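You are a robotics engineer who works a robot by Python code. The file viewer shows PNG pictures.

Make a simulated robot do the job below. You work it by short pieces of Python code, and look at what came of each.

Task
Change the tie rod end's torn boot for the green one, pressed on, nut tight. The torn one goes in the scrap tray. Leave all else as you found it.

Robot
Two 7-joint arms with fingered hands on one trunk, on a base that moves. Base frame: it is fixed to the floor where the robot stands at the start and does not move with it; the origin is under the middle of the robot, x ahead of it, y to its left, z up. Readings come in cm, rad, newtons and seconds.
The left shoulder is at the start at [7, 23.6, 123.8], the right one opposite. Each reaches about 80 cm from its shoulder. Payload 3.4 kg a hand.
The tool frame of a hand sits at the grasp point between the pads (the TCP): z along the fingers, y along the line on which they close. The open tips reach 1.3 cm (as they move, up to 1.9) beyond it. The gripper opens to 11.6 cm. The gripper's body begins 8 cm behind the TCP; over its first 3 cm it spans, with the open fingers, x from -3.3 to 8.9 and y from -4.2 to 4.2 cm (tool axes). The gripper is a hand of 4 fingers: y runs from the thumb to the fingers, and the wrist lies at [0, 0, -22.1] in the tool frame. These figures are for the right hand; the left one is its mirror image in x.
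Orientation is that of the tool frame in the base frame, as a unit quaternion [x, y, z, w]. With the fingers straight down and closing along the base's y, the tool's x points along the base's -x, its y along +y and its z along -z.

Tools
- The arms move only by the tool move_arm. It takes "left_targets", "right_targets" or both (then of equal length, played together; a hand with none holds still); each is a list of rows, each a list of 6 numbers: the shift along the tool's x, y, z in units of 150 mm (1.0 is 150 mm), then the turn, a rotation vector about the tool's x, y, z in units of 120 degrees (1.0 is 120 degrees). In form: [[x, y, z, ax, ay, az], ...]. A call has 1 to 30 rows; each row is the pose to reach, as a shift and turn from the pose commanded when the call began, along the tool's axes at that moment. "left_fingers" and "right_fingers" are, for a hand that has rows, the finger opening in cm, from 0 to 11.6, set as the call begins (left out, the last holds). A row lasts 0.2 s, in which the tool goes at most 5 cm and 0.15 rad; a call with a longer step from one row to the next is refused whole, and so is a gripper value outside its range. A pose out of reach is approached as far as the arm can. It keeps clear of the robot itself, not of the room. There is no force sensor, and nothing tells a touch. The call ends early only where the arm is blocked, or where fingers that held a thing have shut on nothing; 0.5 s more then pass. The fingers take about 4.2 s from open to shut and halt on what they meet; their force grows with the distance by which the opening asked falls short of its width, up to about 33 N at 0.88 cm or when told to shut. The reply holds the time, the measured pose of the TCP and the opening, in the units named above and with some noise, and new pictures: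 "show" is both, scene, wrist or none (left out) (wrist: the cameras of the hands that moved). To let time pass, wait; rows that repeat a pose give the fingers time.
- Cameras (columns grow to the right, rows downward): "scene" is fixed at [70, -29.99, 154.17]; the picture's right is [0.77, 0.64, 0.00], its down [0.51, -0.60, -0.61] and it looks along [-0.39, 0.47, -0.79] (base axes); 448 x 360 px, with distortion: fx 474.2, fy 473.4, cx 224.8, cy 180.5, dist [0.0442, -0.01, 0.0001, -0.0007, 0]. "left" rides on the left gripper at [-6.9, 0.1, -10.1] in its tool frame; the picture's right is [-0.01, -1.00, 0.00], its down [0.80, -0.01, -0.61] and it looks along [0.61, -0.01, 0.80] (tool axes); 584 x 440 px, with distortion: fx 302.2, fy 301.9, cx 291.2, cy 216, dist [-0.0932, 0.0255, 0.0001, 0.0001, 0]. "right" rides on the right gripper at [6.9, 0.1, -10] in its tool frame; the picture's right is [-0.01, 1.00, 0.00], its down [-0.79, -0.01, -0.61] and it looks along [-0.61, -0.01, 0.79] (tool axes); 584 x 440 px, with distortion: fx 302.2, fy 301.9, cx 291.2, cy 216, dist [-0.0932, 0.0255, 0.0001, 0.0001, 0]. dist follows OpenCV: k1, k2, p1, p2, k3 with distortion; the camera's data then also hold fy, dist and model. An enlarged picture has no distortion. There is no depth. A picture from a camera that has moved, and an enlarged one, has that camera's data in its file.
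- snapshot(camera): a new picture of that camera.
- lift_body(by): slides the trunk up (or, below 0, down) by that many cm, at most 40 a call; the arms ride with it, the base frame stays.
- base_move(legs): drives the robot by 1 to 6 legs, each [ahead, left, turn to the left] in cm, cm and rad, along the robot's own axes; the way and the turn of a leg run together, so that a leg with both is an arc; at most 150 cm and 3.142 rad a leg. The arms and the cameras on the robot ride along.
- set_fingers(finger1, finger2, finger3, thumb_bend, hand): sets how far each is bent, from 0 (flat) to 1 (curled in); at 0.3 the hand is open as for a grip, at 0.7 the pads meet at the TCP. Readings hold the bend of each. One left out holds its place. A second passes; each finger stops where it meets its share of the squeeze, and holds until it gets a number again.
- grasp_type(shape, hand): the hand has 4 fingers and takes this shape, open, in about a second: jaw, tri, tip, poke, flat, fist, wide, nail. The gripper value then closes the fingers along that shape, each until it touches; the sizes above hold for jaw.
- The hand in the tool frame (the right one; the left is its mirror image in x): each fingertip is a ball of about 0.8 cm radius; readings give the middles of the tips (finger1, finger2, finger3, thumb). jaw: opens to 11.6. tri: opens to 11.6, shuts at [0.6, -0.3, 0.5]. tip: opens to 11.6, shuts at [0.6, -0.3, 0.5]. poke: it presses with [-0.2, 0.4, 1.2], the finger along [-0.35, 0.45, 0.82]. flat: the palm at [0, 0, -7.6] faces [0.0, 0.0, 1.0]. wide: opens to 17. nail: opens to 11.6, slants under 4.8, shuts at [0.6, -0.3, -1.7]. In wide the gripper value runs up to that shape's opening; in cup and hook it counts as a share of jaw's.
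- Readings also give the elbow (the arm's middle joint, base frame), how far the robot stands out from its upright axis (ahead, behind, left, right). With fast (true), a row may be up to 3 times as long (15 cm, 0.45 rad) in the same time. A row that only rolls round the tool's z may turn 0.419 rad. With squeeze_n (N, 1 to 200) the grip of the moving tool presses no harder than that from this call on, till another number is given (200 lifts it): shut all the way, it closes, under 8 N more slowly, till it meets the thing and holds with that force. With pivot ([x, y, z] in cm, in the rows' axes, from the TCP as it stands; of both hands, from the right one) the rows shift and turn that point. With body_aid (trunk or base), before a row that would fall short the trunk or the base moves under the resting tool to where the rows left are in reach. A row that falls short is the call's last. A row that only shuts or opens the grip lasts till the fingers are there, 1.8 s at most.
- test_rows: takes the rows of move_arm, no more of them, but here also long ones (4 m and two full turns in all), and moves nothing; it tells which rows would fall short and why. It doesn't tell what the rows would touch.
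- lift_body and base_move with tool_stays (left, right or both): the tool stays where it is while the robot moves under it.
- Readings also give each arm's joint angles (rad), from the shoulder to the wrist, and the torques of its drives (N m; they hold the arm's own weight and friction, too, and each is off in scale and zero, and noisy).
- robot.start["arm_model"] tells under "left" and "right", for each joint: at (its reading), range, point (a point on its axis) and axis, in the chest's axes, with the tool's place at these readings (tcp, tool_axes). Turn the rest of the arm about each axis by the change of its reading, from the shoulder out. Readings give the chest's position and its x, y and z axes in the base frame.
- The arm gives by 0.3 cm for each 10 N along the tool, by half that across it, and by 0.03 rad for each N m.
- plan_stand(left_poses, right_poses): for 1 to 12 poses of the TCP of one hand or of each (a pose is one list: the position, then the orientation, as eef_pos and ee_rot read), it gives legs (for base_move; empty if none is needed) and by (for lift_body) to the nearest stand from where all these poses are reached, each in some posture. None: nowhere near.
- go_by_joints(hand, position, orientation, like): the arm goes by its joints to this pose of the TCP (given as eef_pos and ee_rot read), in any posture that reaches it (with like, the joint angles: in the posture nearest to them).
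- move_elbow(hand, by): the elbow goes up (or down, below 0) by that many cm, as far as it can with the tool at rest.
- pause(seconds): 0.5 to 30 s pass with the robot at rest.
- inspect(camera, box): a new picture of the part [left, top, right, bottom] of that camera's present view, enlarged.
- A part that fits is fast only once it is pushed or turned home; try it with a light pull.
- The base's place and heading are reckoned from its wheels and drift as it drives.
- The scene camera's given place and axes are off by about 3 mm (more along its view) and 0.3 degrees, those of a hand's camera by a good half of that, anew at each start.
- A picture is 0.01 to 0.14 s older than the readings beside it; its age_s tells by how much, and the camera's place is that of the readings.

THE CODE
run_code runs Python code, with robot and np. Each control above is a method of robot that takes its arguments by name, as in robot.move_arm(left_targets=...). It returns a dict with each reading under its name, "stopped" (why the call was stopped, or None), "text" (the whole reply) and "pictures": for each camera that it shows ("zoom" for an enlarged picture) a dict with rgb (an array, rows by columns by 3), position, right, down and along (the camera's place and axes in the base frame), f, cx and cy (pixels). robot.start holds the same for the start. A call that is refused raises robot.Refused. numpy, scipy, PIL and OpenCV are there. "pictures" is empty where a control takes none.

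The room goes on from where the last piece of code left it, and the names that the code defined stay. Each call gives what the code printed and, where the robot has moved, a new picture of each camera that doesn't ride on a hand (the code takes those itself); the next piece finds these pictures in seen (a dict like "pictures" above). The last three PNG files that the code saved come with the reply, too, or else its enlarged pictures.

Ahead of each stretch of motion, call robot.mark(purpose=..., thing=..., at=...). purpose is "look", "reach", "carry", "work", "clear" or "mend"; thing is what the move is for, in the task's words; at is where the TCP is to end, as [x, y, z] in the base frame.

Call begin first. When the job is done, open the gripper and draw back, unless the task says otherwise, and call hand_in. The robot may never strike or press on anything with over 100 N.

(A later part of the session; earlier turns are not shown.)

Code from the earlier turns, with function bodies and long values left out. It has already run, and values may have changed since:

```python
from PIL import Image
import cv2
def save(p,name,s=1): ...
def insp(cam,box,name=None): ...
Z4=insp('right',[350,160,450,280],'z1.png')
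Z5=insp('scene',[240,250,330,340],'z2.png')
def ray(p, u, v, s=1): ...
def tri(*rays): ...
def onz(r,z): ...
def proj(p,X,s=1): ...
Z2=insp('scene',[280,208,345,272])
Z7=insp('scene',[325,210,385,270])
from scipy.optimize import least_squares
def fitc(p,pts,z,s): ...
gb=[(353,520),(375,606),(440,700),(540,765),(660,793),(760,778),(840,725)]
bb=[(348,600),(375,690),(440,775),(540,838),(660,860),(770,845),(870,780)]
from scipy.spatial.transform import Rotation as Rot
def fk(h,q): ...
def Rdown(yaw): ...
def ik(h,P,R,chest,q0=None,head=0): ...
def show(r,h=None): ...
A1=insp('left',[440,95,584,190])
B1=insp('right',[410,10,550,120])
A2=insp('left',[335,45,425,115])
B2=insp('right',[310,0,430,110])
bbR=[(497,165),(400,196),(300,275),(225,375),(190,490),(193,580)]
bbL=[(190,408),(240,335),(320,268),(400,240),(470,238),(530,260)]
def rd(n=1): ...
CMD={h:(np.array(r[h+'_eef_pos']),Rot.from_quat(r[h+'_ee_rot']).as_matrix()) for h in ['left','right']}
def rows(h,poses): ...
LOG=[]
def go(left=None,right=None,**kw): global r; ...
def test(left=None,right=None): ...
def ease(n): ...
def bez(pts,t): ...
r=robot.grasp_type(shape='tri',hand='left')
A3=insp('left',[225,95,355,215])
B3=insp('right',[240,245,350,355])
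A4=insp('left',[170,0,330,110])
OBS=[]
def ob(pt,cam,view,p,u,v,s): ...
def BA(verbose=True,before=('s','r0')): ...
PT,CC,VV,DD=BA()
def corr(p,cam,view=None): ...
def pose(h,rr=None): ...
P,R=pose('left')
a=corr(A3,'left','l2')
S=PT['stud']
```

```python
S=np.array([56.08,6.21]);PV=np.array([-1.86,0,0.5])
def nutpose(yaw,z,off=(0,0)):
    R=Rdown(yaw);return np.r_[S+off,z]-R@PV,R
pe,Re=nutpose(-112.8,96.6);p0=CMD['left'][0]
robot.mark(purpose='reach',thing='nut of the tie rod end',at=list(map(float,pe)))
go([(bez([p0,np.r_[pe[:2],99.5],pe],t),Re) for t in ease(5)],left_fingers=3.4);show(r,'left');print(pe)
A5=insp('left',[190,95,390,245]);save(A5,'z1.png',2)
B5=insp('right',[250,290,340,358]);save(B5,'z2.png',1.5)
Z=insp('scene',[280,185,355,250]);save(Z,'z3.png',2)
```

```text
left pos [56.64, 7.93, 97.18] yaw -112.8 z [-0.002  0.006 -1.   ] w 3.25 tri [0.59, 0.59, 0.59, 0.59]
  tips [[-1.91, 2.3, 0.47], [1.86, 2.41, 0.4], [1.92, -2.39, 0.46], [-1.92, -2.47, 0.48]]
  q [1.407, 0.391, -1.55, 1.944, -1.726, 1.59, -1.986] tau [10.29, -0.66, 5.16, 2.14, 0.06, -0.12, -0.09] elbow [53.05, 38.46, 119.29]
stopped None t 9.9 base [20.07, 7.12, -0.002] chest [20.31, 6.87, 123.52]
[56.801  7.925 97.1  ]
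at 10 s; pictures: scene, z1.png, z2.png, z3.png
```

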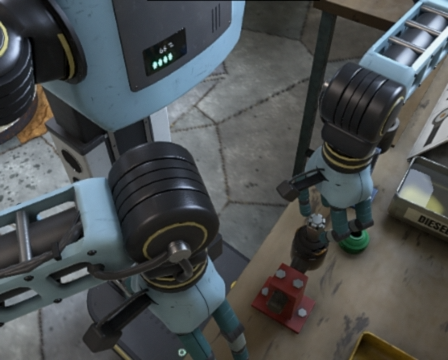

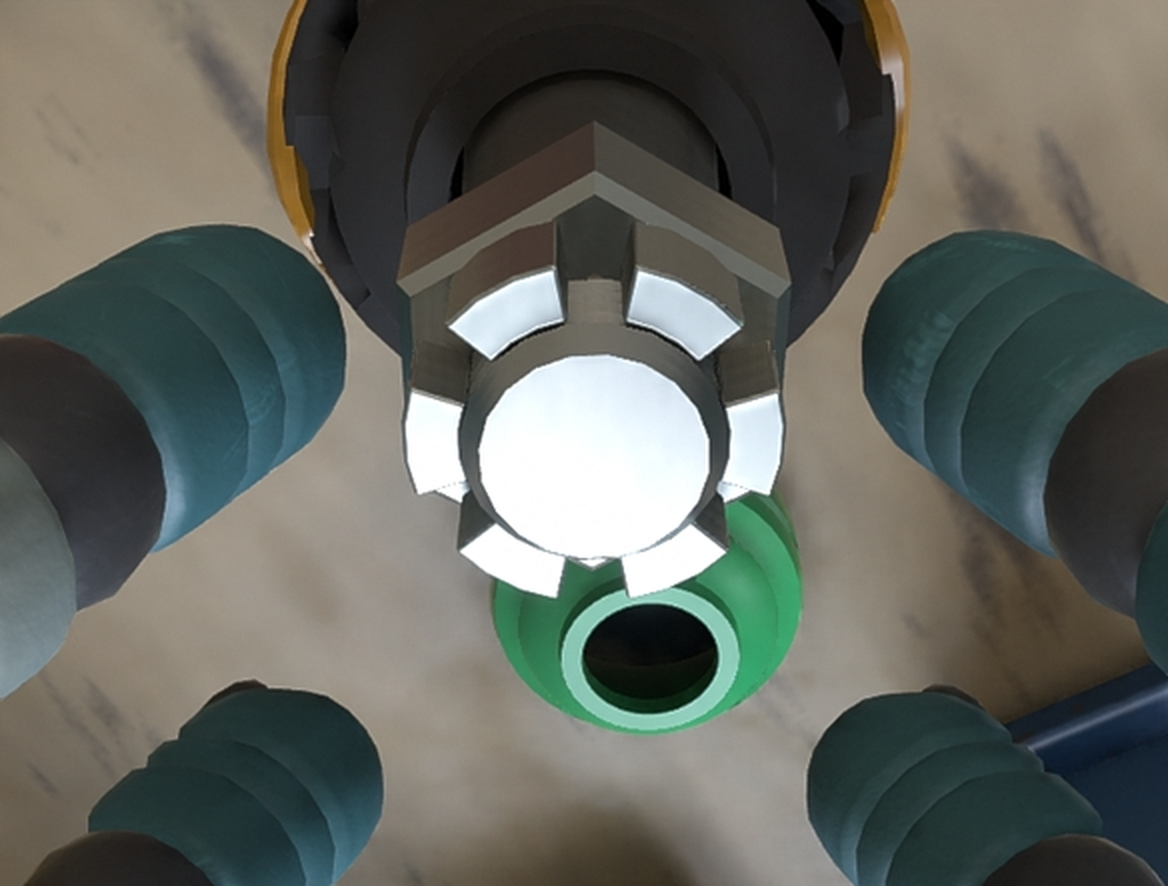

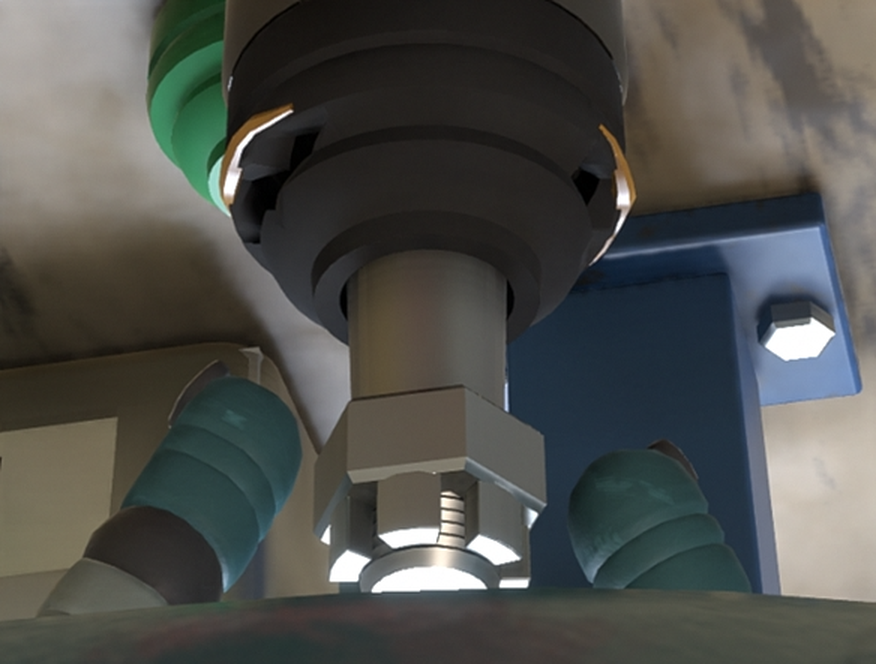

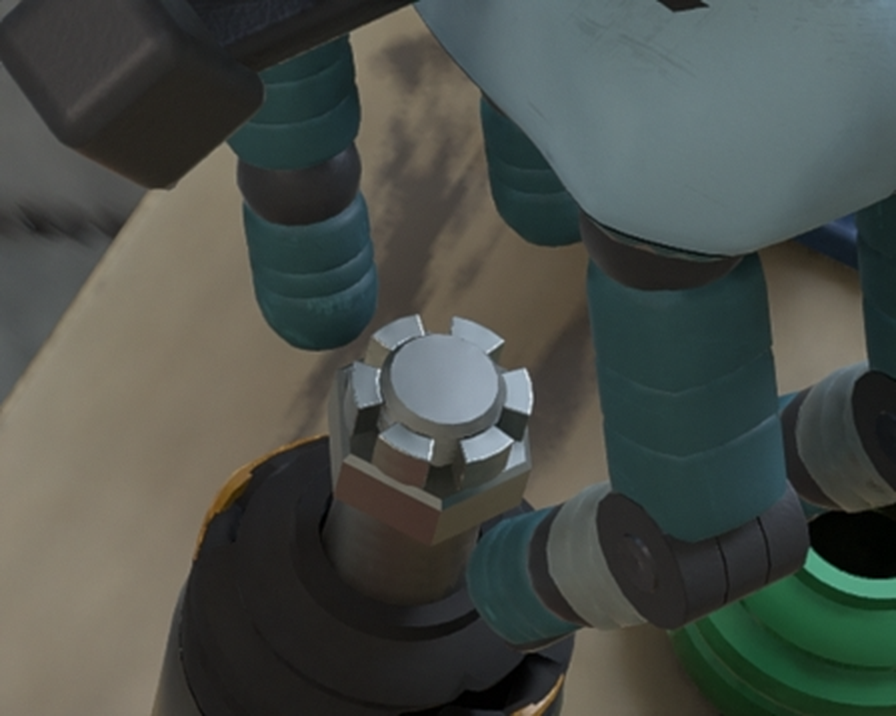

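```python
ob('stud','left','l3',A5,594,457,2);ob('green','left','l3',A5,650,658,2)
PT,CC,VV,DD=BA(False);print(PT['stud'],PT['green'],VV['l3'],CC['left'])
robot.mark(purpose='work',thing='nut: unscrew',at=list(map(float,nutpose(167.2,96.75)[0])))
go([CMD['left']],left_fingers=1.2);show(r,'left')
A6=insp('left',[190,95,390,245]);save(A6,'z1.png',2)
ps=[nutpose(-112.8+280*t,96.6+0.15*t) for t in np.arange(1,13)/12]
print(test(ps))
```

```text
[56.045  6.238 97.991] [59.273 16.718 84.922] [ 0.038 -0.031 -0.01  -0.    -0.001 -0.   ] [ 0.027 -0.064  0.333 -0.003  0.001  0.001]
left pos [56.57, 7.76, 96.97] yaw -113.0 z [-0.002  0.003 -1.   ] w 1.9 tri [0.63, 0.72, 0.73, 0.63]
  tips [[-1.87, 1.75, 0.38], [1.9, 0.53, -0.05], [1.91, -0.42, 0.0], [-1.86, -1.54, 0.26]]
  q [1.405, 0.389, -1.552, 1.946, -1.73, 1.585, -1.984] tau [12.02, 2.39, 5.28, 0.44, -0.74, 1.62, -0.03] elbow [53.13, 38.38, 119.4]
stopped None t 11.3 base [20.07, 7.11, -0.002] chest [20.13, 6.64, 123.58]
every row is in reach
left fingertips at the last pose, as now bent (base frame): [[55.6, 4.4, 96.9], [59.6, 4.9, 97.3], [59.8, 5.7, 97.3], [56.3, 7.8, 97.0]]
at 11 s; pictures: scene, z1.png
```

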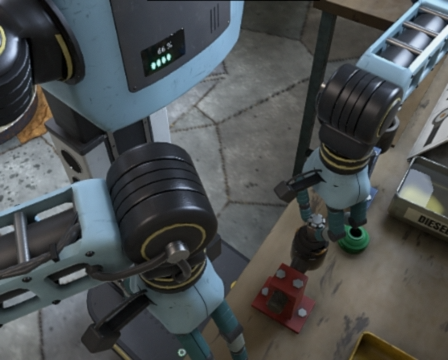

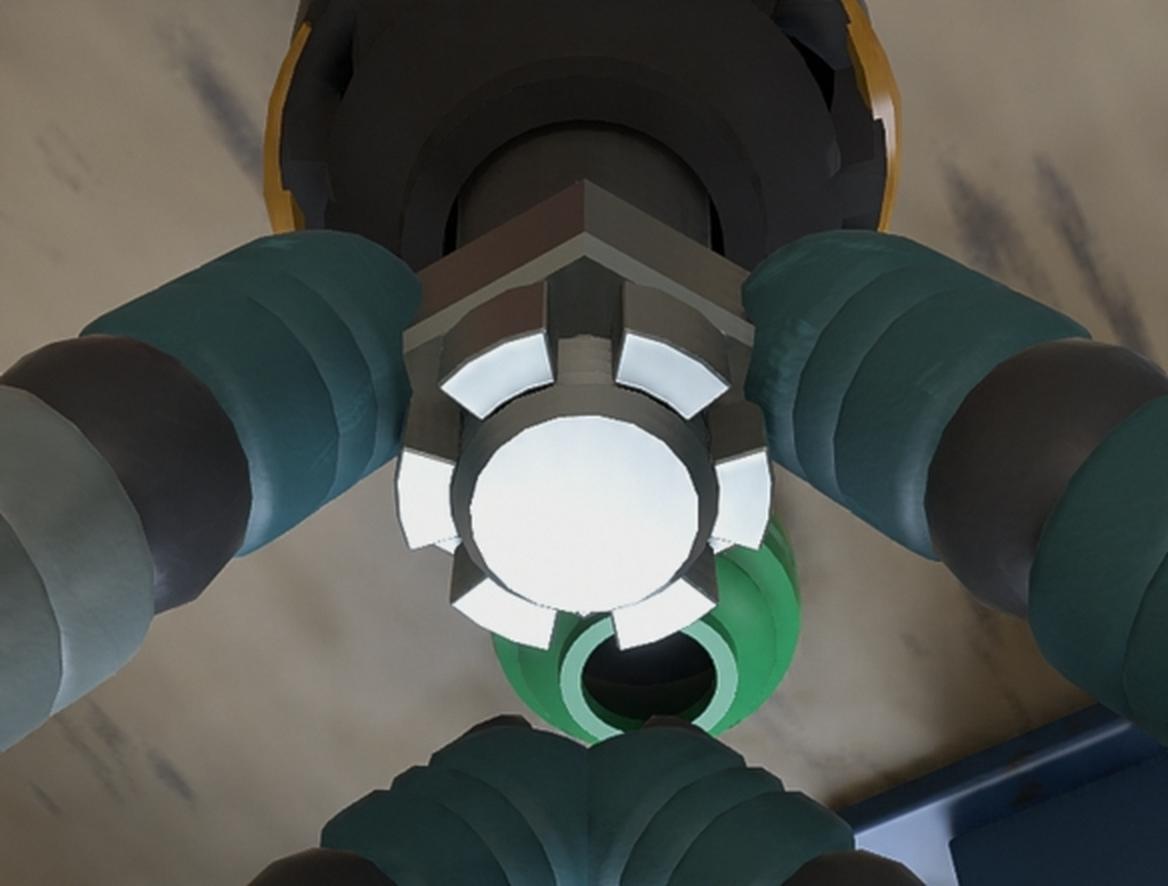

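```python
go([nutpose(-112.8+40*t,96.6+0.02*t) for t in np.arange(1,6)/5]);show(r,'left')
A7=insp('left',[190,95,390,245]);save(A7,'z1.png',2)
B7=insp('right',[250,290,340,358]);save(B7,'z2.png',1.5)
Z=insp('scene',[280,185,355,250]);save(Z,'z3.png',2)
```

```text
left pos [55.64, 7.37, 97.03] yaw -73.2 z [-0.001 -0.004 -1.   ] w 1.81 tri [0.64, 0.72, 0.73, 0.64]
  tips [[-1.87, 1.75, 0.38], [1.94, 0.57, -0.09], [1.91, -0.42, 0.0], [-1.93, -1.55, 0.3]]
  q [1.368, 0.4, -1.524, 1.99, -1.754, 1.607, -1.262] tau [10.36, 2.66, 2.97, 2.28, 0.93, 3.25, 0.04] elbow [52.92, 38.7, 118.75]
stopped None t 13.0 base [20.08, 7.12, -0.002] chest [20.4, 6.6, 123.62]
at 13 s; pictures: scene, z1.png, z2.png, z3.png
```

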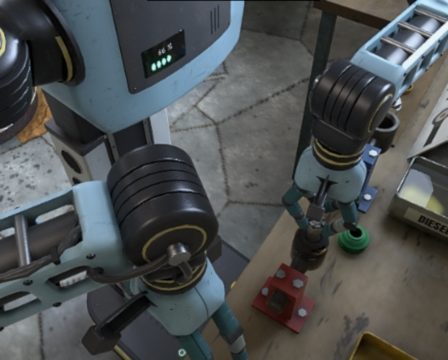

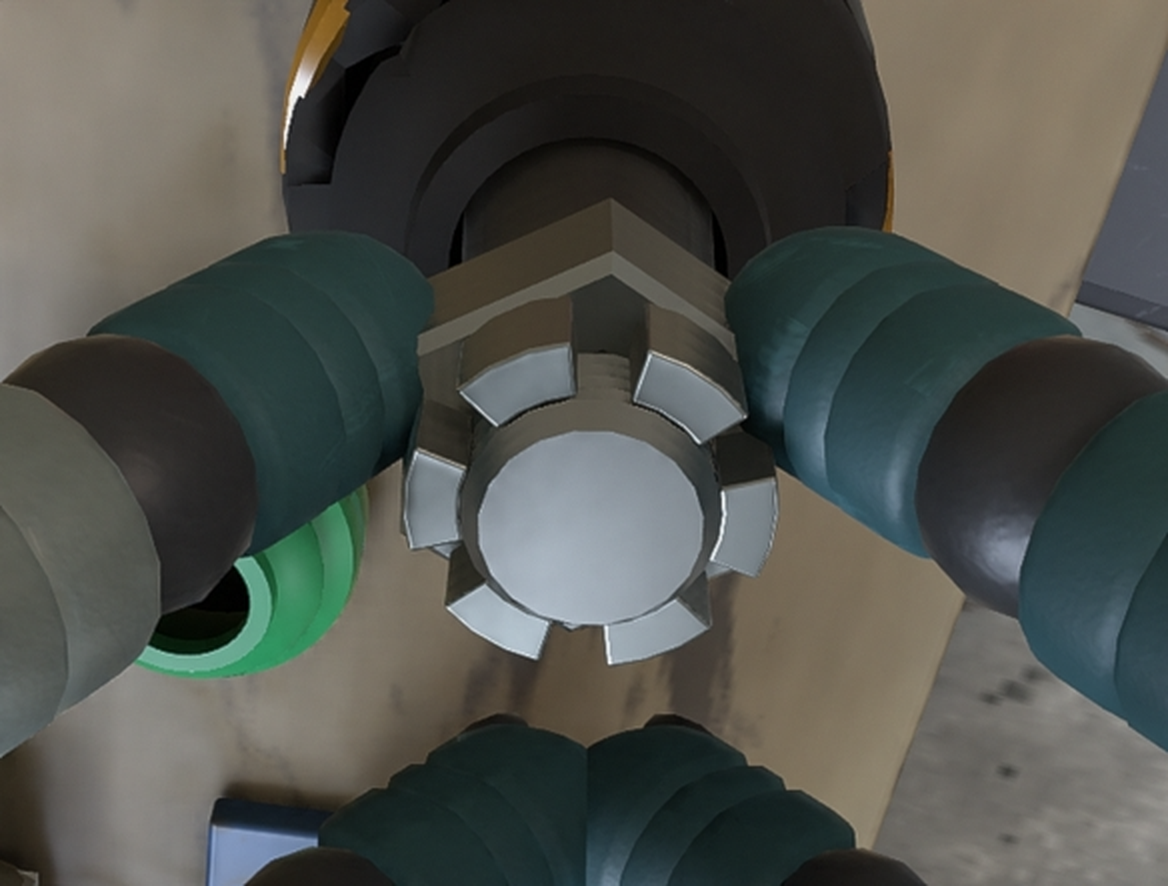

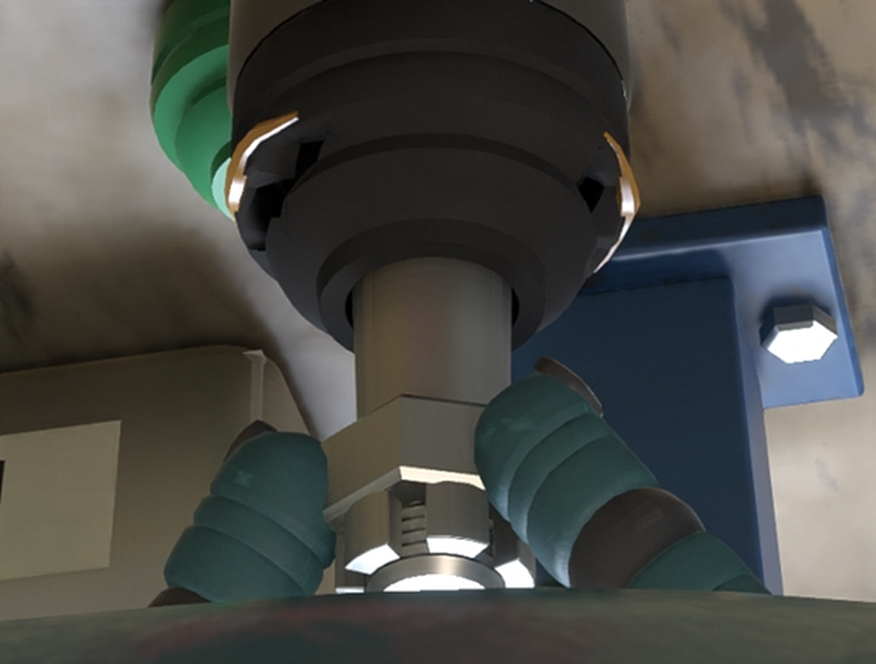

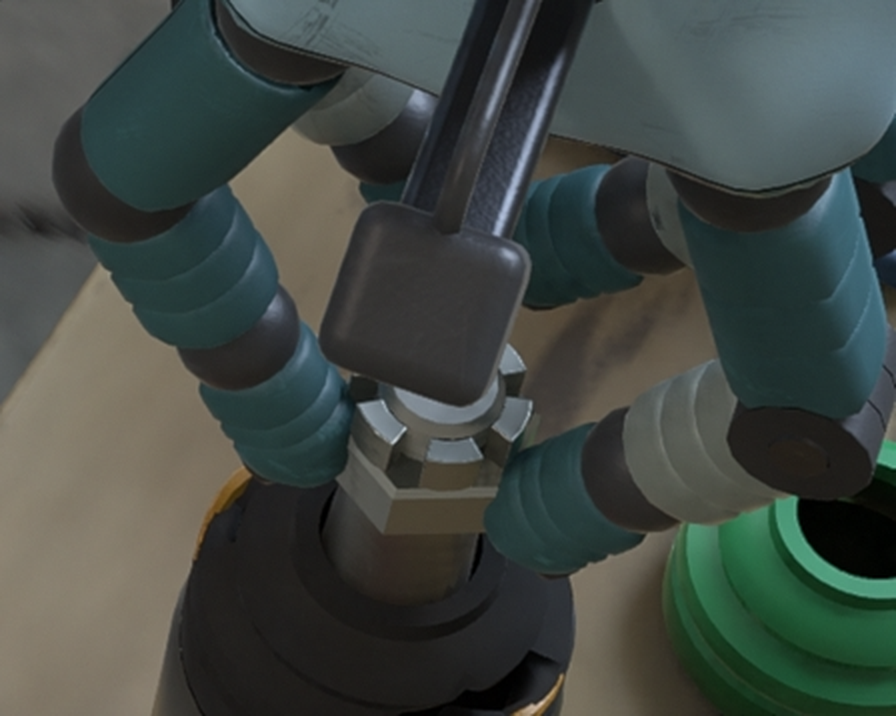

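```python
try:
    go([nutpose(-72.8+120*t,96.62+0.06*t) for t in np.arange(1,9)/8],squeeze_n=12)
except robot.Refused as e:
    print('refused',e)
    go([nutpose(-72.8+120*t,96.62+0.06*t) for t in np.arange(1,16)/15],squeeze_n=12)
show(r,'left');print(CMD['left'][0])
A8=insp('left',[190,95,390,245]);save(A8,'z1.png',2)
B8=insp('right',[250,290,340,358]);save(B8,'z2.png',1.5)
Z=insp('scene',[280,185,355,250]);save(Z,'z3.png',2)
```

```text
refused row 1 steps farther than a row can; nothing moved
left pos [55.15, 5.32, 97.11] yaw 47.4 z [ 0.005  0.002 -1.   ] w 1.69 tri [0.63, 0.71, 0.72, 0.64]
  tips [[-1.87, 1.75, 0.38], [1.9, 0.74, 0.1], [1.92, -0.44, 0.05], [-1.87, -1.63, 0.4]]
  q [1.25, 0.278, -1.422, 1.929, -1.852, 1.731, 0.866] tau [7.2, -7.48, 5.24, 5.73, 2.31, -2.09, 0.0] elbow [53.22, 35.16, 115.42]
stopped None t 16.5 base [20.07, 7.13, -0.002] chest [20.56, 6.92, 123.56]
[54.816  4.845 97.18 ]
at 17 s; pictures: scene, z1.png, z2.png, z3.png
```

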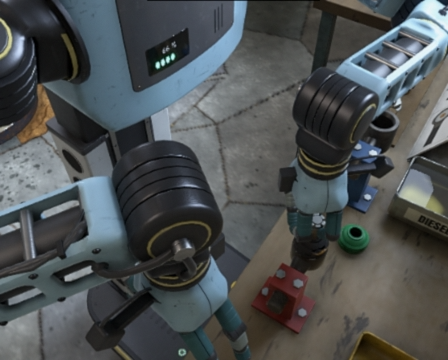

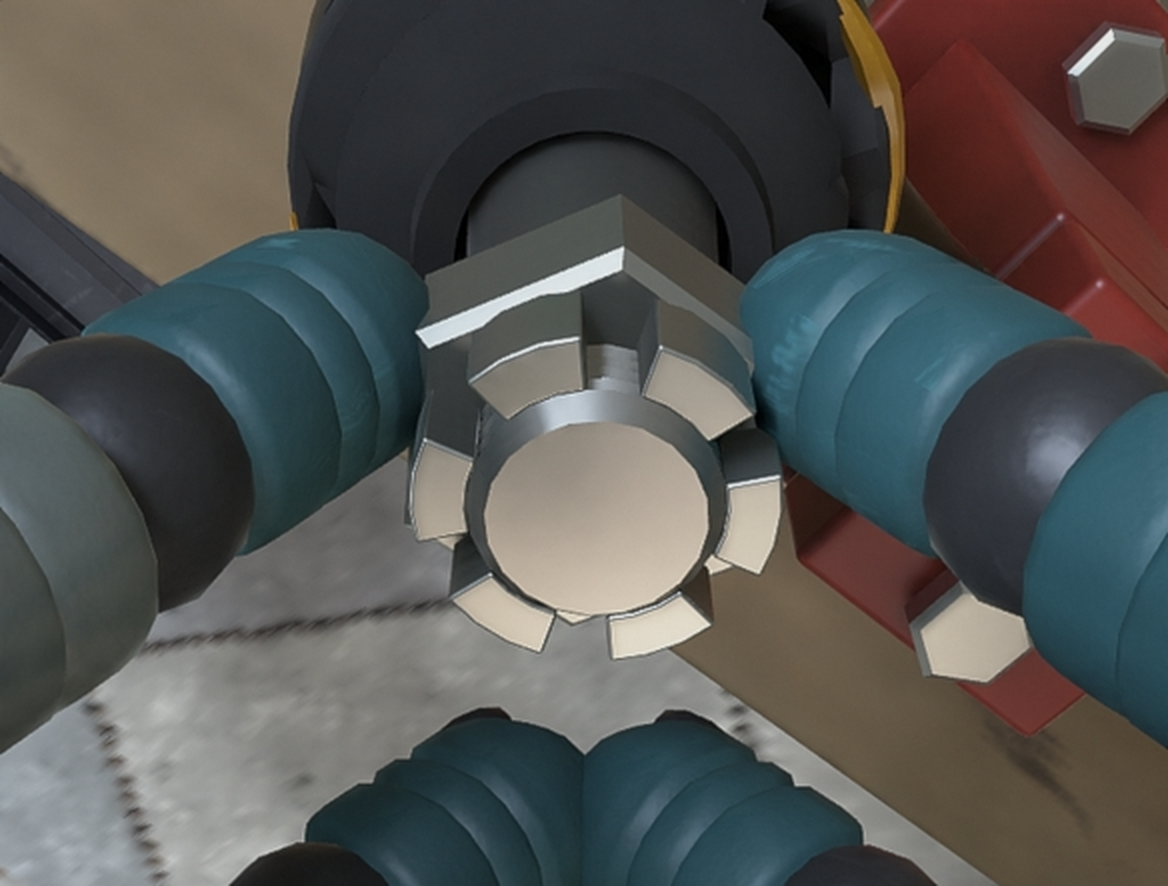

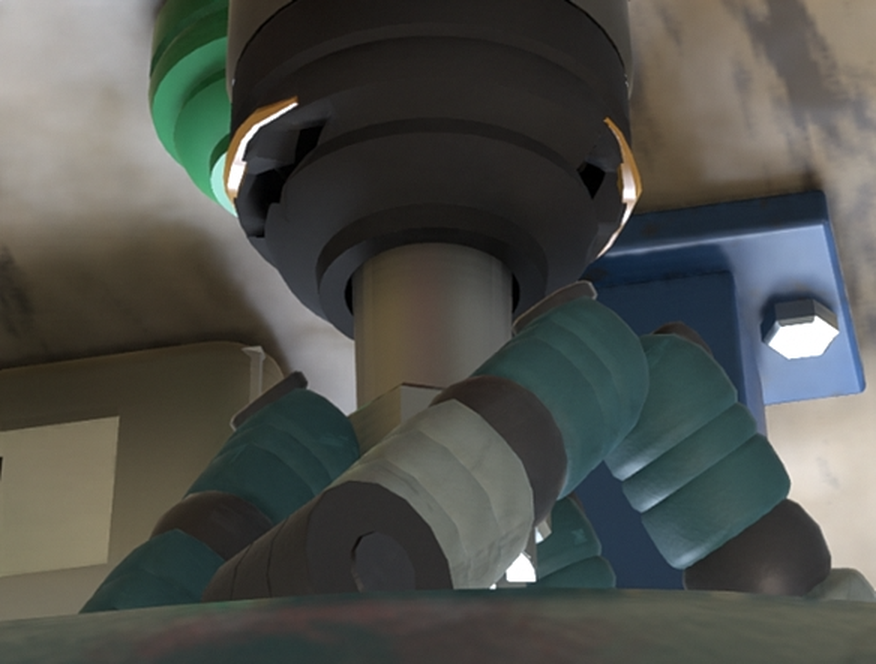

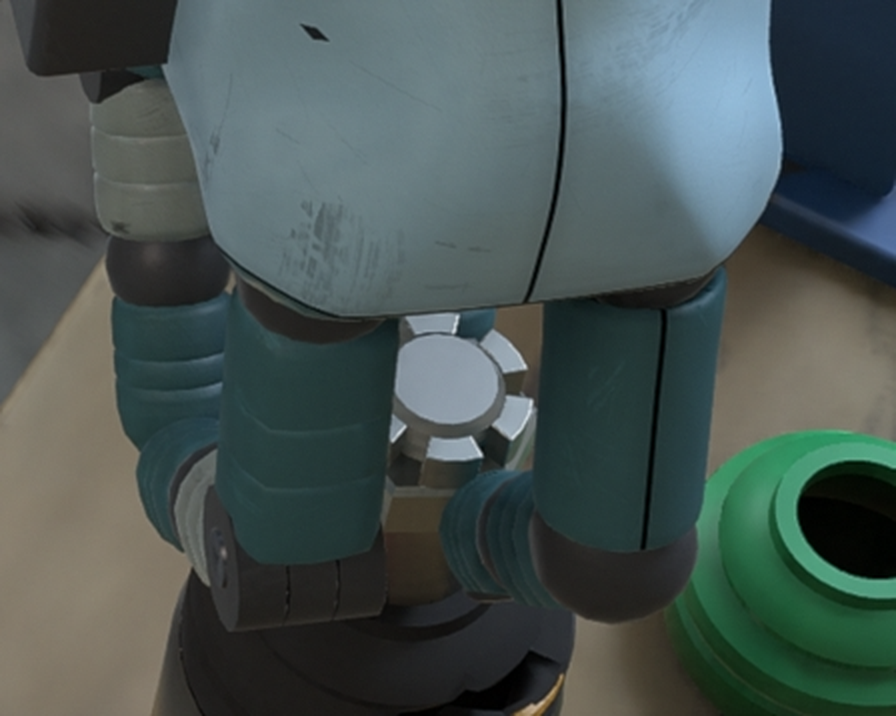

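```python
def nutpose(yaw,z,px=-1.86,py=0):
    R=Rdown(yaw);return np.r_[S,z]-R@np.array([px,py,0.5]),R
S=np.array([56.09,6.22])
ps=[nutpose(47.2+120*t,96.68+0.17*t,-1.86+0.45*min(1,3*t)) for t in np.arange(1,16)/15]
print(test(ps))
go(ps);show(r,'left');print(CMD['left'][0])
def look(tag=''):
    a=insp('left',[190,95,390,245]);b=insp('right',[250,290,340,358]);z=insp('scene',[280,185,355,250])
    save(a,'z1.png',2)
    im=np.zeros((443,584+448,3),np.uint8);im[:b['rgb'].shape[0],:584]=b['rgb'][:443];im[:z['rgb'].shape[0],584:]=z['rgb'];Image.fromarray(im).save('z2.png')
    return a,b,z
V9=look()
```

```text
every row is in reach
left fingertips at the last pose, as now bent (base frame): [[55.1, 4.6, 97.0], [59.1, 4.8, 97.3], [59.3, 6.0, 97.3], [55.9, 7.9, 97.0]]
left pos [57.29, 6.03, 97.27] yaw 167.0 z [ 0.     0.002 -1.   ] w 1.69 tri [0.64, 0.71, 0.72, 0.64]
  tips [[-1.91, 1.7, 0.38], [1.9, 0.74, 0.1], [1.92, -0.44, 0.05], [-1.81, -1.55, 0.39]]
  q [1.18, 0.288, -1.339, 1.864, -1.904, 1.784, 2.843] tau [12.31, -2.64, 7.35, 2.06, -0.82, -0.92, 0.04] elbow [52.36, 35.83, 113.98]
stopped None t 20.2 base [20.07, 7.12, -0.002] chest [20.16, 7.01, 123.74]
[57.465  5.908 97.35 ]
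at 20 s; pictures: scene, z1.png, z2.png
```

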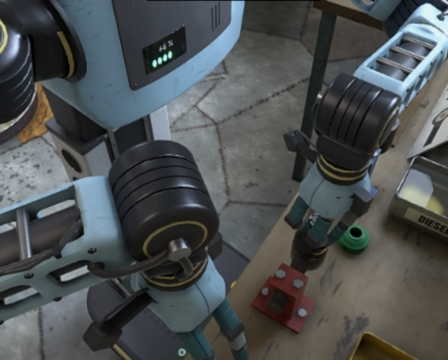

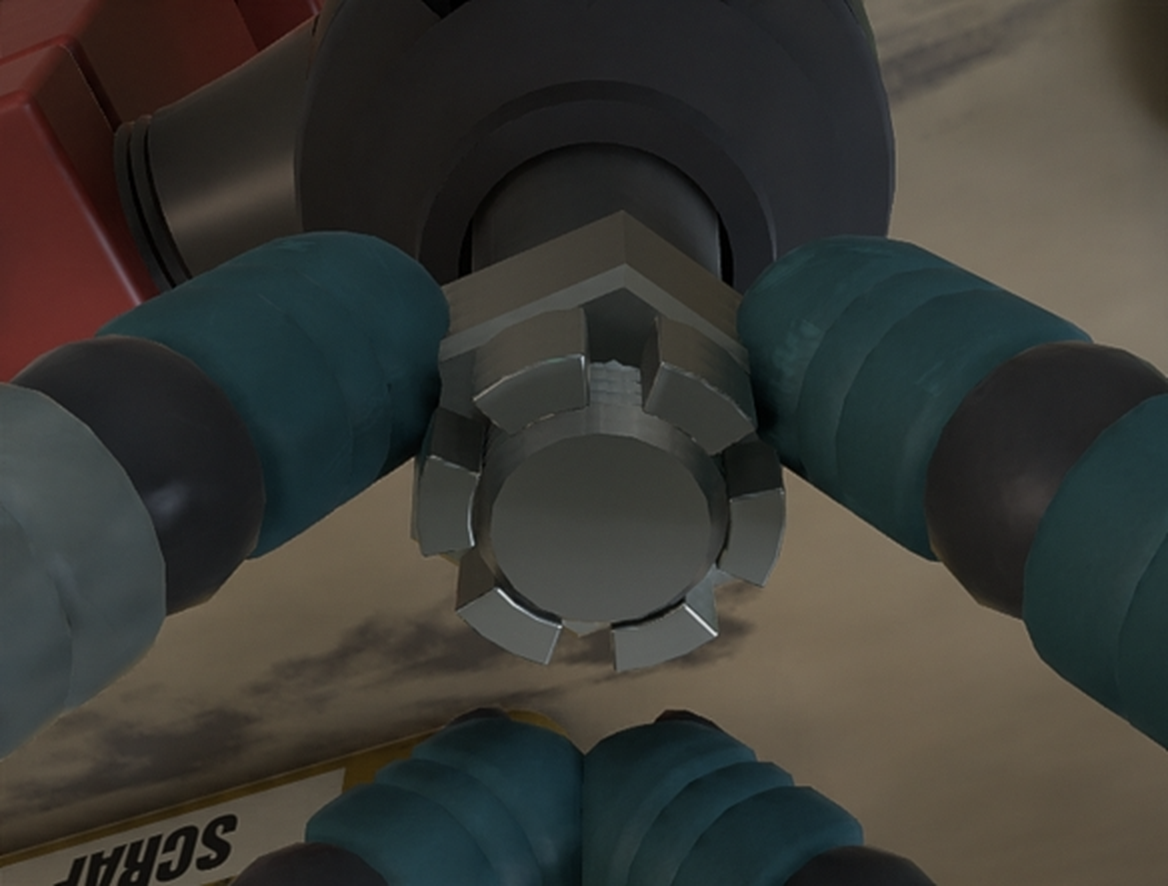

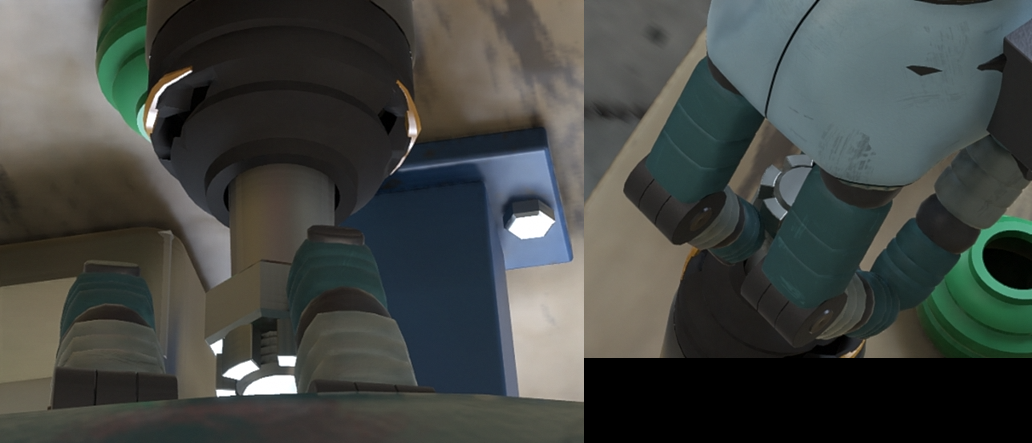

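```python
def roll(h,ang,n,pivot,dz=0,**kw):
    # ang: degrees of yaw (anticlockwise from above), dz: up
    global r
    p0,R0_=CMD[h];pv=np.array(pivot,float)
    rw=[[0,0,-dz*t/15,0,0,-ang*t/120] for t in np.arange(1,n+1)/n]
    r=robot.move_arm(**{h+'_targets':[[float(x) for x in q] for q in rw]},pivot=[float(x) for x in pv],**kw);LOG.append(r)
    if r['stopped'] is None:
        R=R0_@Rot.from_euler('z',-ang,degrees=True).as_matrix()
        CMD[h]=(p0+R0_@(pv+[0,0,-dz])-R@pv,R)
    else:
        CMD[h]=pose(h);print('STOPPED',r['text'])
go([nutpose(167.2,96.75,-1.41),nutpose(167.2,96.7,-1.6),nutpose(167.2,96.7,-2.0)],left_fingers=3.7);show(r,'left')
try:
    roll('left',-307.2,16,[-2.0,0,0.5])
    show(r,'left');print(CMD['left'][0]);V10=look()
except robot.Refused as e: print(e)
```

```text
left pos [57.88, 5.64, 97.24] yaw 167.1 z [ 0. -0. -1.] w 3.76 tri [0.57, 0.57, 0.58, 0.57]
  tips [[-1.92, 2.65, 0.48], [1.94, 2.63, 0.35], [1.95, -2.61, 0.36], [-1.93, -2.54, 0.41]]
  q [1.183, 0.281, -1.335, 1.841, -1.906, 1.778, 2.827] tau [11.36, -2.2, 5.58, 2.73, 0.12, -0.05, -0.09] elbow [52.06, 35.29, 113.84]
stopped None t 22.0 base [20.07, 7.12, -0.002] chest [20.36, 6.91, 123.72]
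row 1 steps farther than a row can; nothing moved
at 22 s; pictures: scene
```

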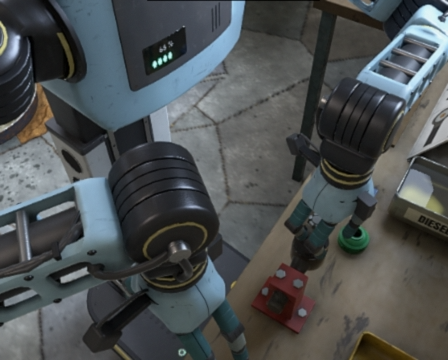

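```python
a=insp('left',[190,95,390,245]);save(a,'z3.png',2);A10=a
CMD['left']=(CMD['left'][0]+[-0.12,-0.06,0.06],CMD['left'][1])
go([nutpose(167.2-307.2*t,96.75,-2.0) for t in ease(20)],fast=True)
show(r,'left');print(CMD['left'][0]);V10=look()
```

```text
left pos [57.75, 7.54, 97.12] yaw -140.1 z [ 0.001 -0.002 -1.   ] w 3.76 tri [0.57, 0.57, 0.58, 0.57]
  tips [[-1.92, 2.65, 0.48], [1.94, 2.63, 0.35], [1.95, -2.61, 0.36], [-1.93, -2.54, 0.41]]
  q [1.478, 0.374, -1.618, 1.901, -1.682, 1.52, -2.482] tau [10.64, -0.35, 5.62, 1.97, 0.06, -0.14, -0.11] elbow [53.4, 37.87, 121.19]
stopped None t 26.6 base [20.07, 7.12, -0.002] chest [20.36, 6.93, 123.72]
[57.622  7.506 97.25 ]
at 27 s; pictures: scene, z3.png, z1.png, z2.png
```

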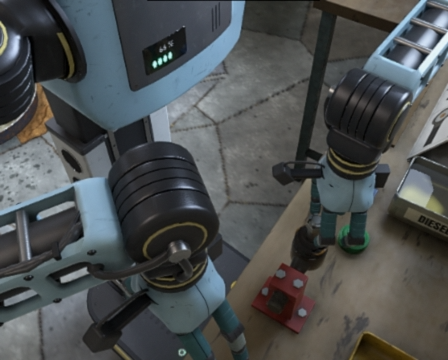

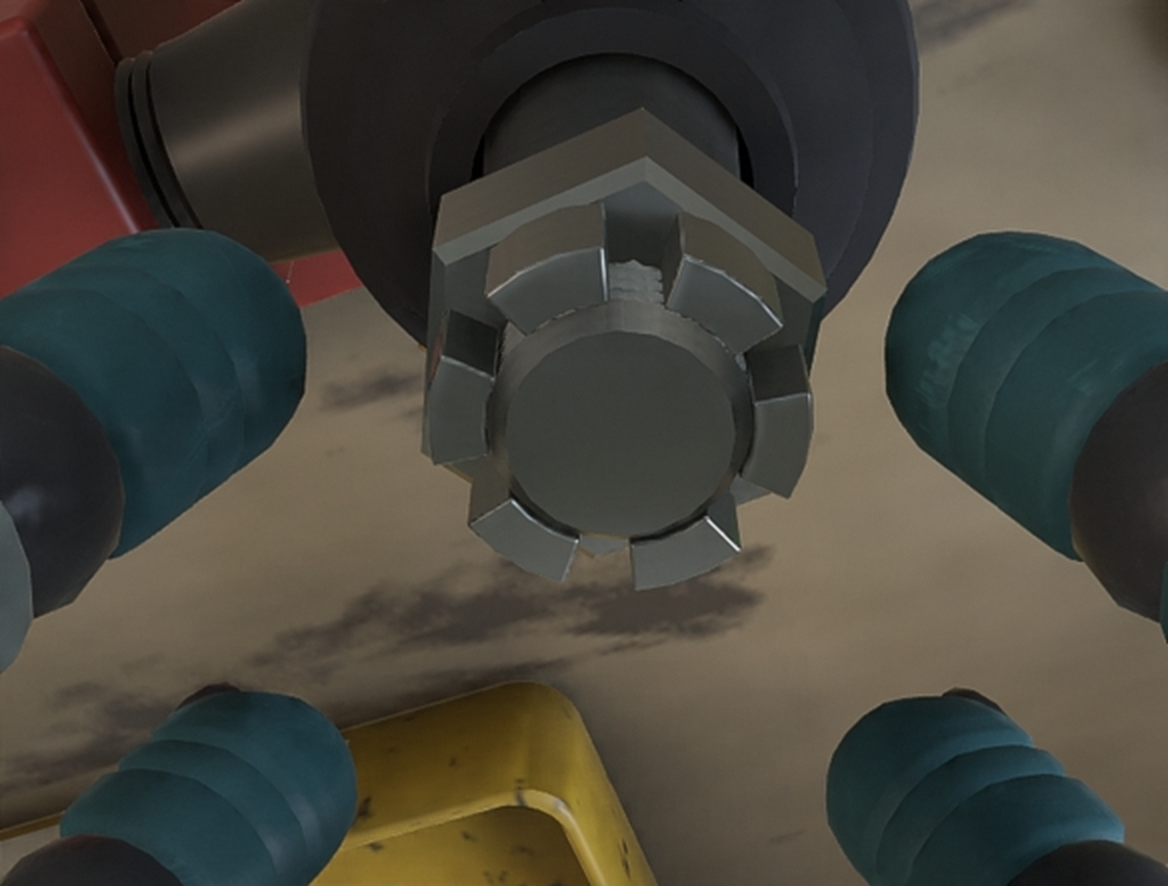

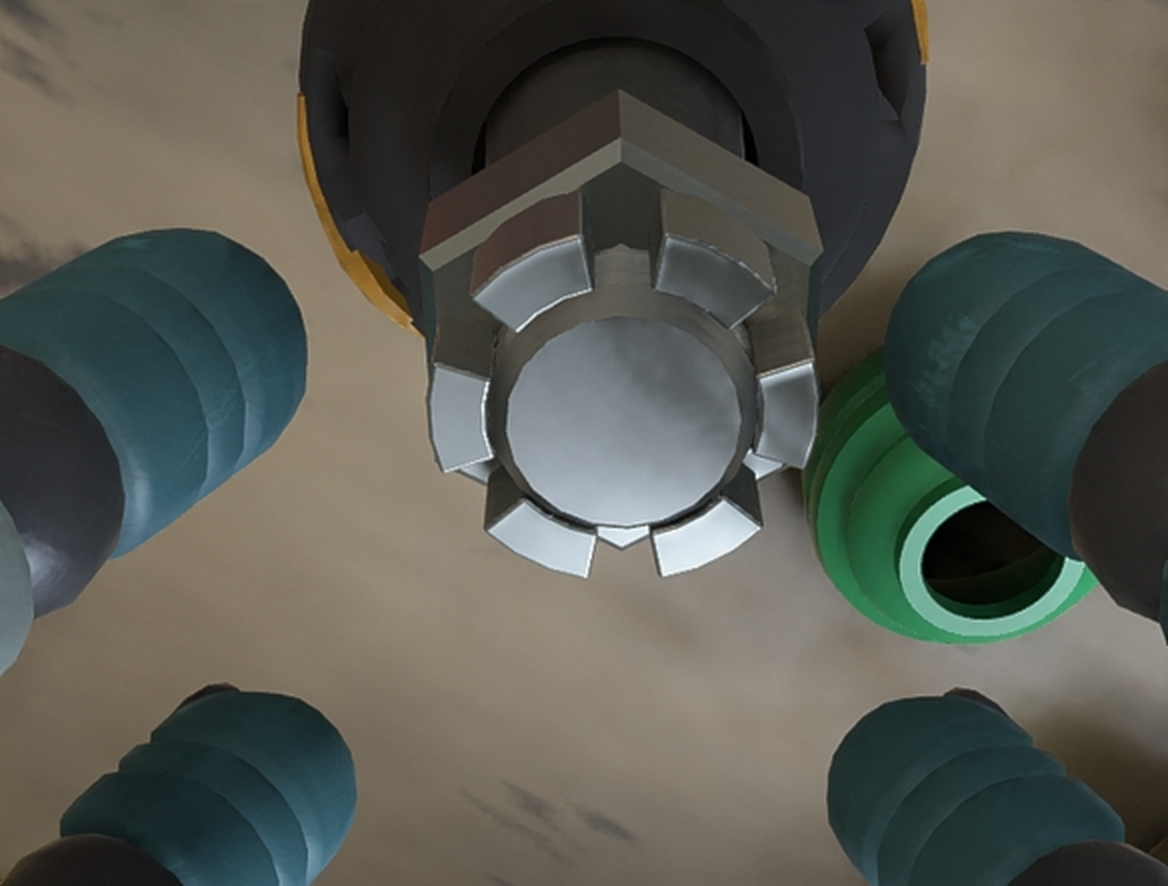

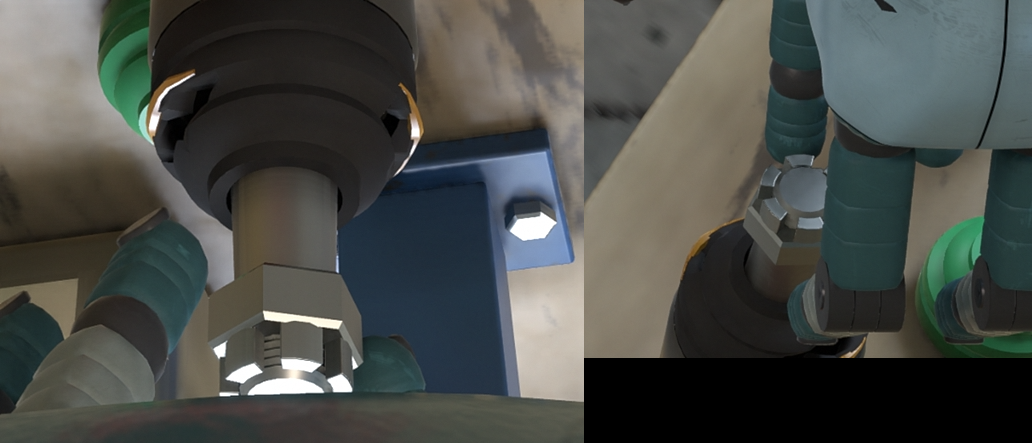

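```python
ob('stud','left','l4',A10,620,434,2)
ob('stud','left','l5',V10[0],623,421,2);ob('green','left','l5',V10[0],993,557,2)
PT,CC,VV,DD=BA(False);print(PT['stud'],PT['green'],VV['l4'],VV['l5'],CC['left'])
def totool(p,h,rr=None):
    P,R=pose(h,rr);q=dict(corr(p,h));q['position']=R.T@(q['position']-P)
    for k in ['right','down','along']:q[k]=R.T@q[k]
    return q
TL=totool(V10[0],'left');print({k:v for k,v in TL.items() if k!='rgb'})
def nutmodel(q,m):
    # q: x,y,z (middle of flats), angle, tilt x, tilt y ; tool frame
    rc,ha,hc,hh=m;R6=1.365
    an=np.radians(np.array([120+30-ha,150+ha,210-ha,210+ha,270-ha,270+ha,330-ha,330+ha,30-ha,30+ha,90-ha,90+ha]))
    P=[[rc*np.cos(a),rc*np.sin(a),-hc] for a in an]
    for z in (hh,-hh):P+=[[R6*np.cos(a),R6*np.sin(a),z] for a in np.radians([120,180,240])]
    R=Rot.from_rotvec(np.radians([q[4],q[5],0])).as_matrix()@Rot.from_euler('z',q[3],degrees=True).as_matrix()
    return np.array(P)@R.T+q[:3]
u10=np.array([(472,296),(581,236),(664,236),(775,291),(812,361),(805,468),(762,524),(662,577),(588,577),(485,528),(445,471),(435,364),(427,205),(620,89),(810,197),(419,256),(620,139),(823,249)])
u5=np.array([(448,326),(554,268),(637,268),(742,326),(778,392),(770,494),(727,550),(628,597),(557,597),(459,549),(418,493),(411,390),(407,227),(596,121),(778,228),(397,281),(596,170),(790,281)])
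for u in (u5,u10):
    s=least_squares(lambda x:(proj(TL,nutmodel(x[:6],x[6:]),2)-u).ravel(),[-1.9,0,.5,0,0,0,1.12,19,1.2,.43]);print(s.x,np.abs(s.fun).max())
NM=s.x[6:]
im=np.array(Image.open('z1.png')).copy()
for t in r['left_fingertips']:
    t=np.array(t);t[0]=1.9*np.sign(t[0]);t[2]=.43
    c=proj(TL,t,2)[0];rad=2*TL['f']*.8/((t-TL['position'])@TL['along']);cv2.circle(im,(int(c[0]),int(c[1])),int(rad),(255,0,0),1);cv2.circle(im,(int(c[0]),int(c[1])),3,(255,0,0),-1)
Image.fromarray(im).save('o.png')
```

```text
[56.042  6.24  97.992] [59.267 16.722 84.912] [ 0.008  0.058 -0.001  0.    -0.     0.   ] [ 0.024 -0.121 -0.015  0.    -0.    -0.   ] [ 0.001 -0.089  0.315 -0.003  0.001  0.001]
{'position': array([-6.835,  0.036, -9.84 ]), 'right': array([-0.008, -1.   , -0.003]), 'down': array([ 0.792, -0.005, -0.61 ]), 'along': array([ 0.61 , -0.007,  0.792]), 'f': 860.8, 'cx': 295.6, 'cy': 356.6, 'age_s': 0.054}
[-1.903 -0.042  0.358 -0.091 -0.186 -0.448  1.116 18.075  1.159  0.408] 1.9037022211008434
[-2.156 -0.214  0.168 -1.37   0.052 -0.52   1.116 18.17   1.116  0.399] 2.3264028716985763
at 27 s; pictures: o.png
```

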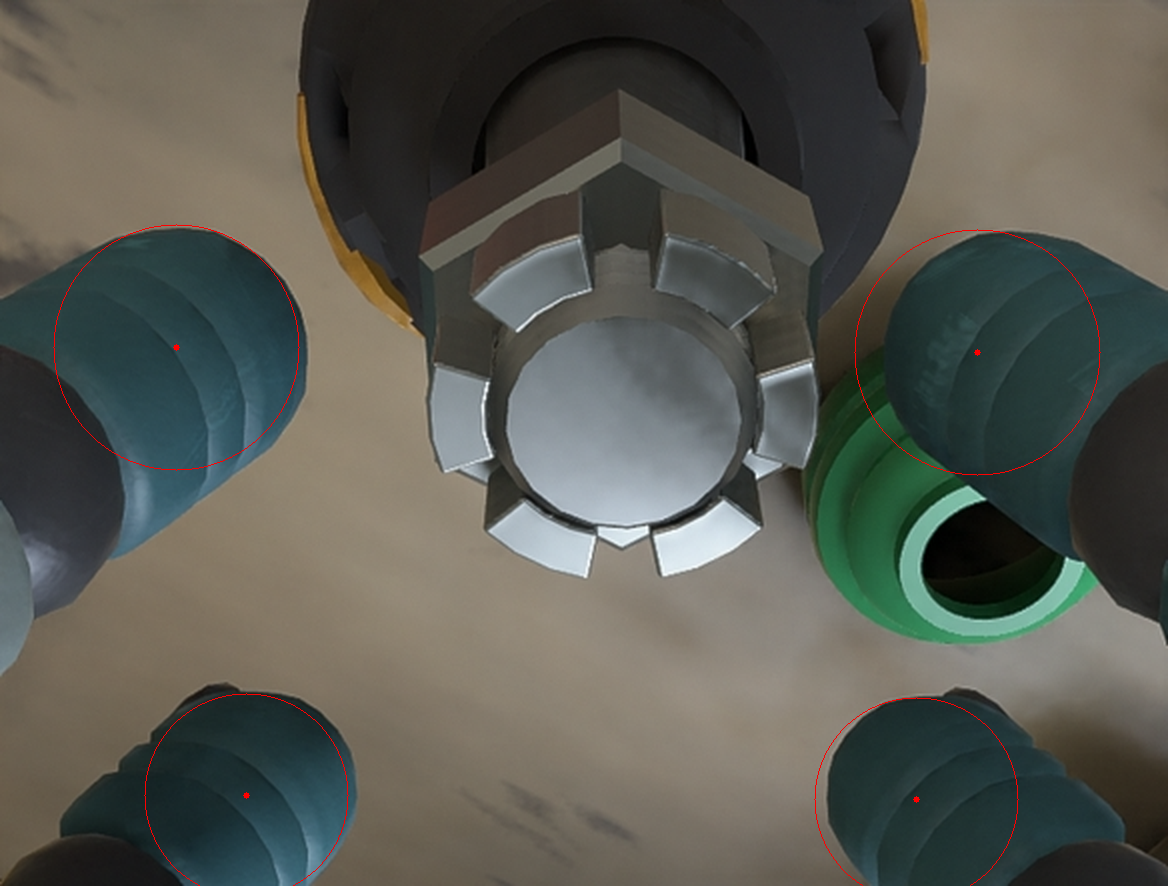

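```python
S=np.array([55.90,6.22])
go([nutpose(-140,96.9,-1.97)],left_fingers=1.2,squeeze_n=12)
show(r,'left');print(CMD['left'][0]);V11=look()
```

```text
left pos [57.43, 7.53, 97.2] yaw -140.0 z [ 0.001 -0.002 -1.   ] w 2.46 tri [0.62, 0.66, 0.66, 0.61]
  tips [[-1.85, 2.0, 0.44], [1.87, 1.48, 0.27], [1.83, -1.54, 0.33], [-1.91, -1.92, 0.32]]
  q [1.48, 0.377, -1.616, 1.909, -1.681, 1.522, -2.475] tau [10.8, -1.36, 6.07, 1.58, 0.14, -0.2, -0.05] elbow [53.46, 37.7, 121.45]
stopped None t 27.3 base [20.07, 7.12, -0.002] chest [20.37, 6.93, 123.71]
[57.409  7.486 97.4  ]
at 27 s; pictures: scene, z1.png, z2.png
```

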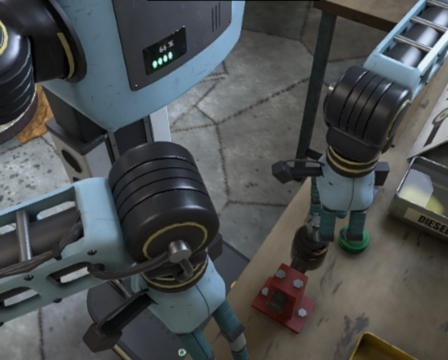

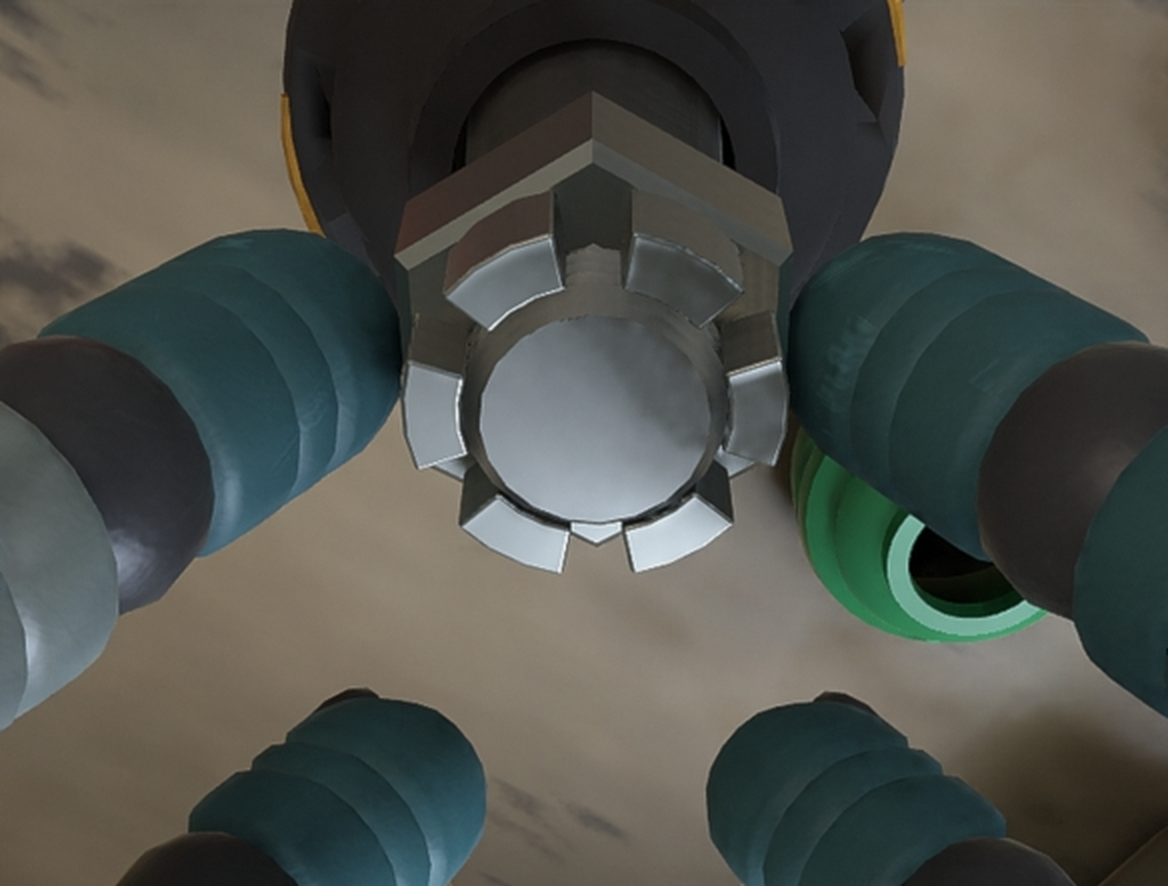

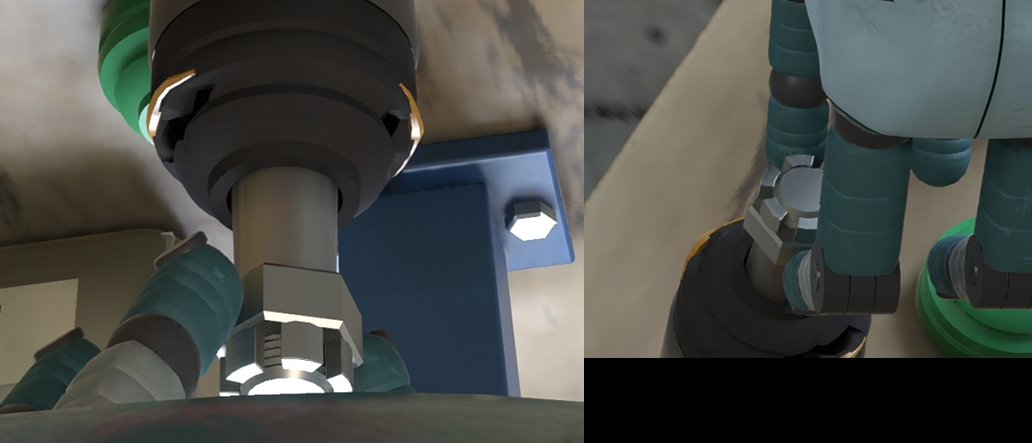

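```python
ps=[nutpose(-140+308*t,96.9+0.2*t,-1.97) for t in ease(24)]
print(test(ps))
go(ps,fast=True);show(r,'left');print(CMD['left'][0]);V12=look()
```

```text
every row is in reach
left fingertips at the last pose, as now bent (base frame): [[55.6, 4.3, 97.2], [59.4, 4.0, 97.3], [60.0, 6.9, 97.2], [56.4, 8.1, 97.2]]
left pos [58.14, 5.92, 97.45] yaw 168.1 z [ 0.004 -0.004 -1.   ] w 1.98 tri [0.63, 0.72, 0.72, 0.62]
  tips [[-1.95, 1.83, 0.44], [1.91, 0.64, -0.04], [1.92, -0.58, -0.02], [-1.91, -1.92, 0.32]]
  q [1.201, 0.291, -1.346, 1.854, -1.894, 1.766, 2.855] tau [8.92, -2.49, 4.64, 4.93, 1.62, 0.54, -0.03] elbow [52.57, 35.38, 114.81]
stopped None t 32.7 base [20.07, 7.12, -0.002] chest [20.54, 6.79, 123.84]
[57.827  5.81  97.6  ]
at 33 s; pictures: scene, z1.png, z2.png
```

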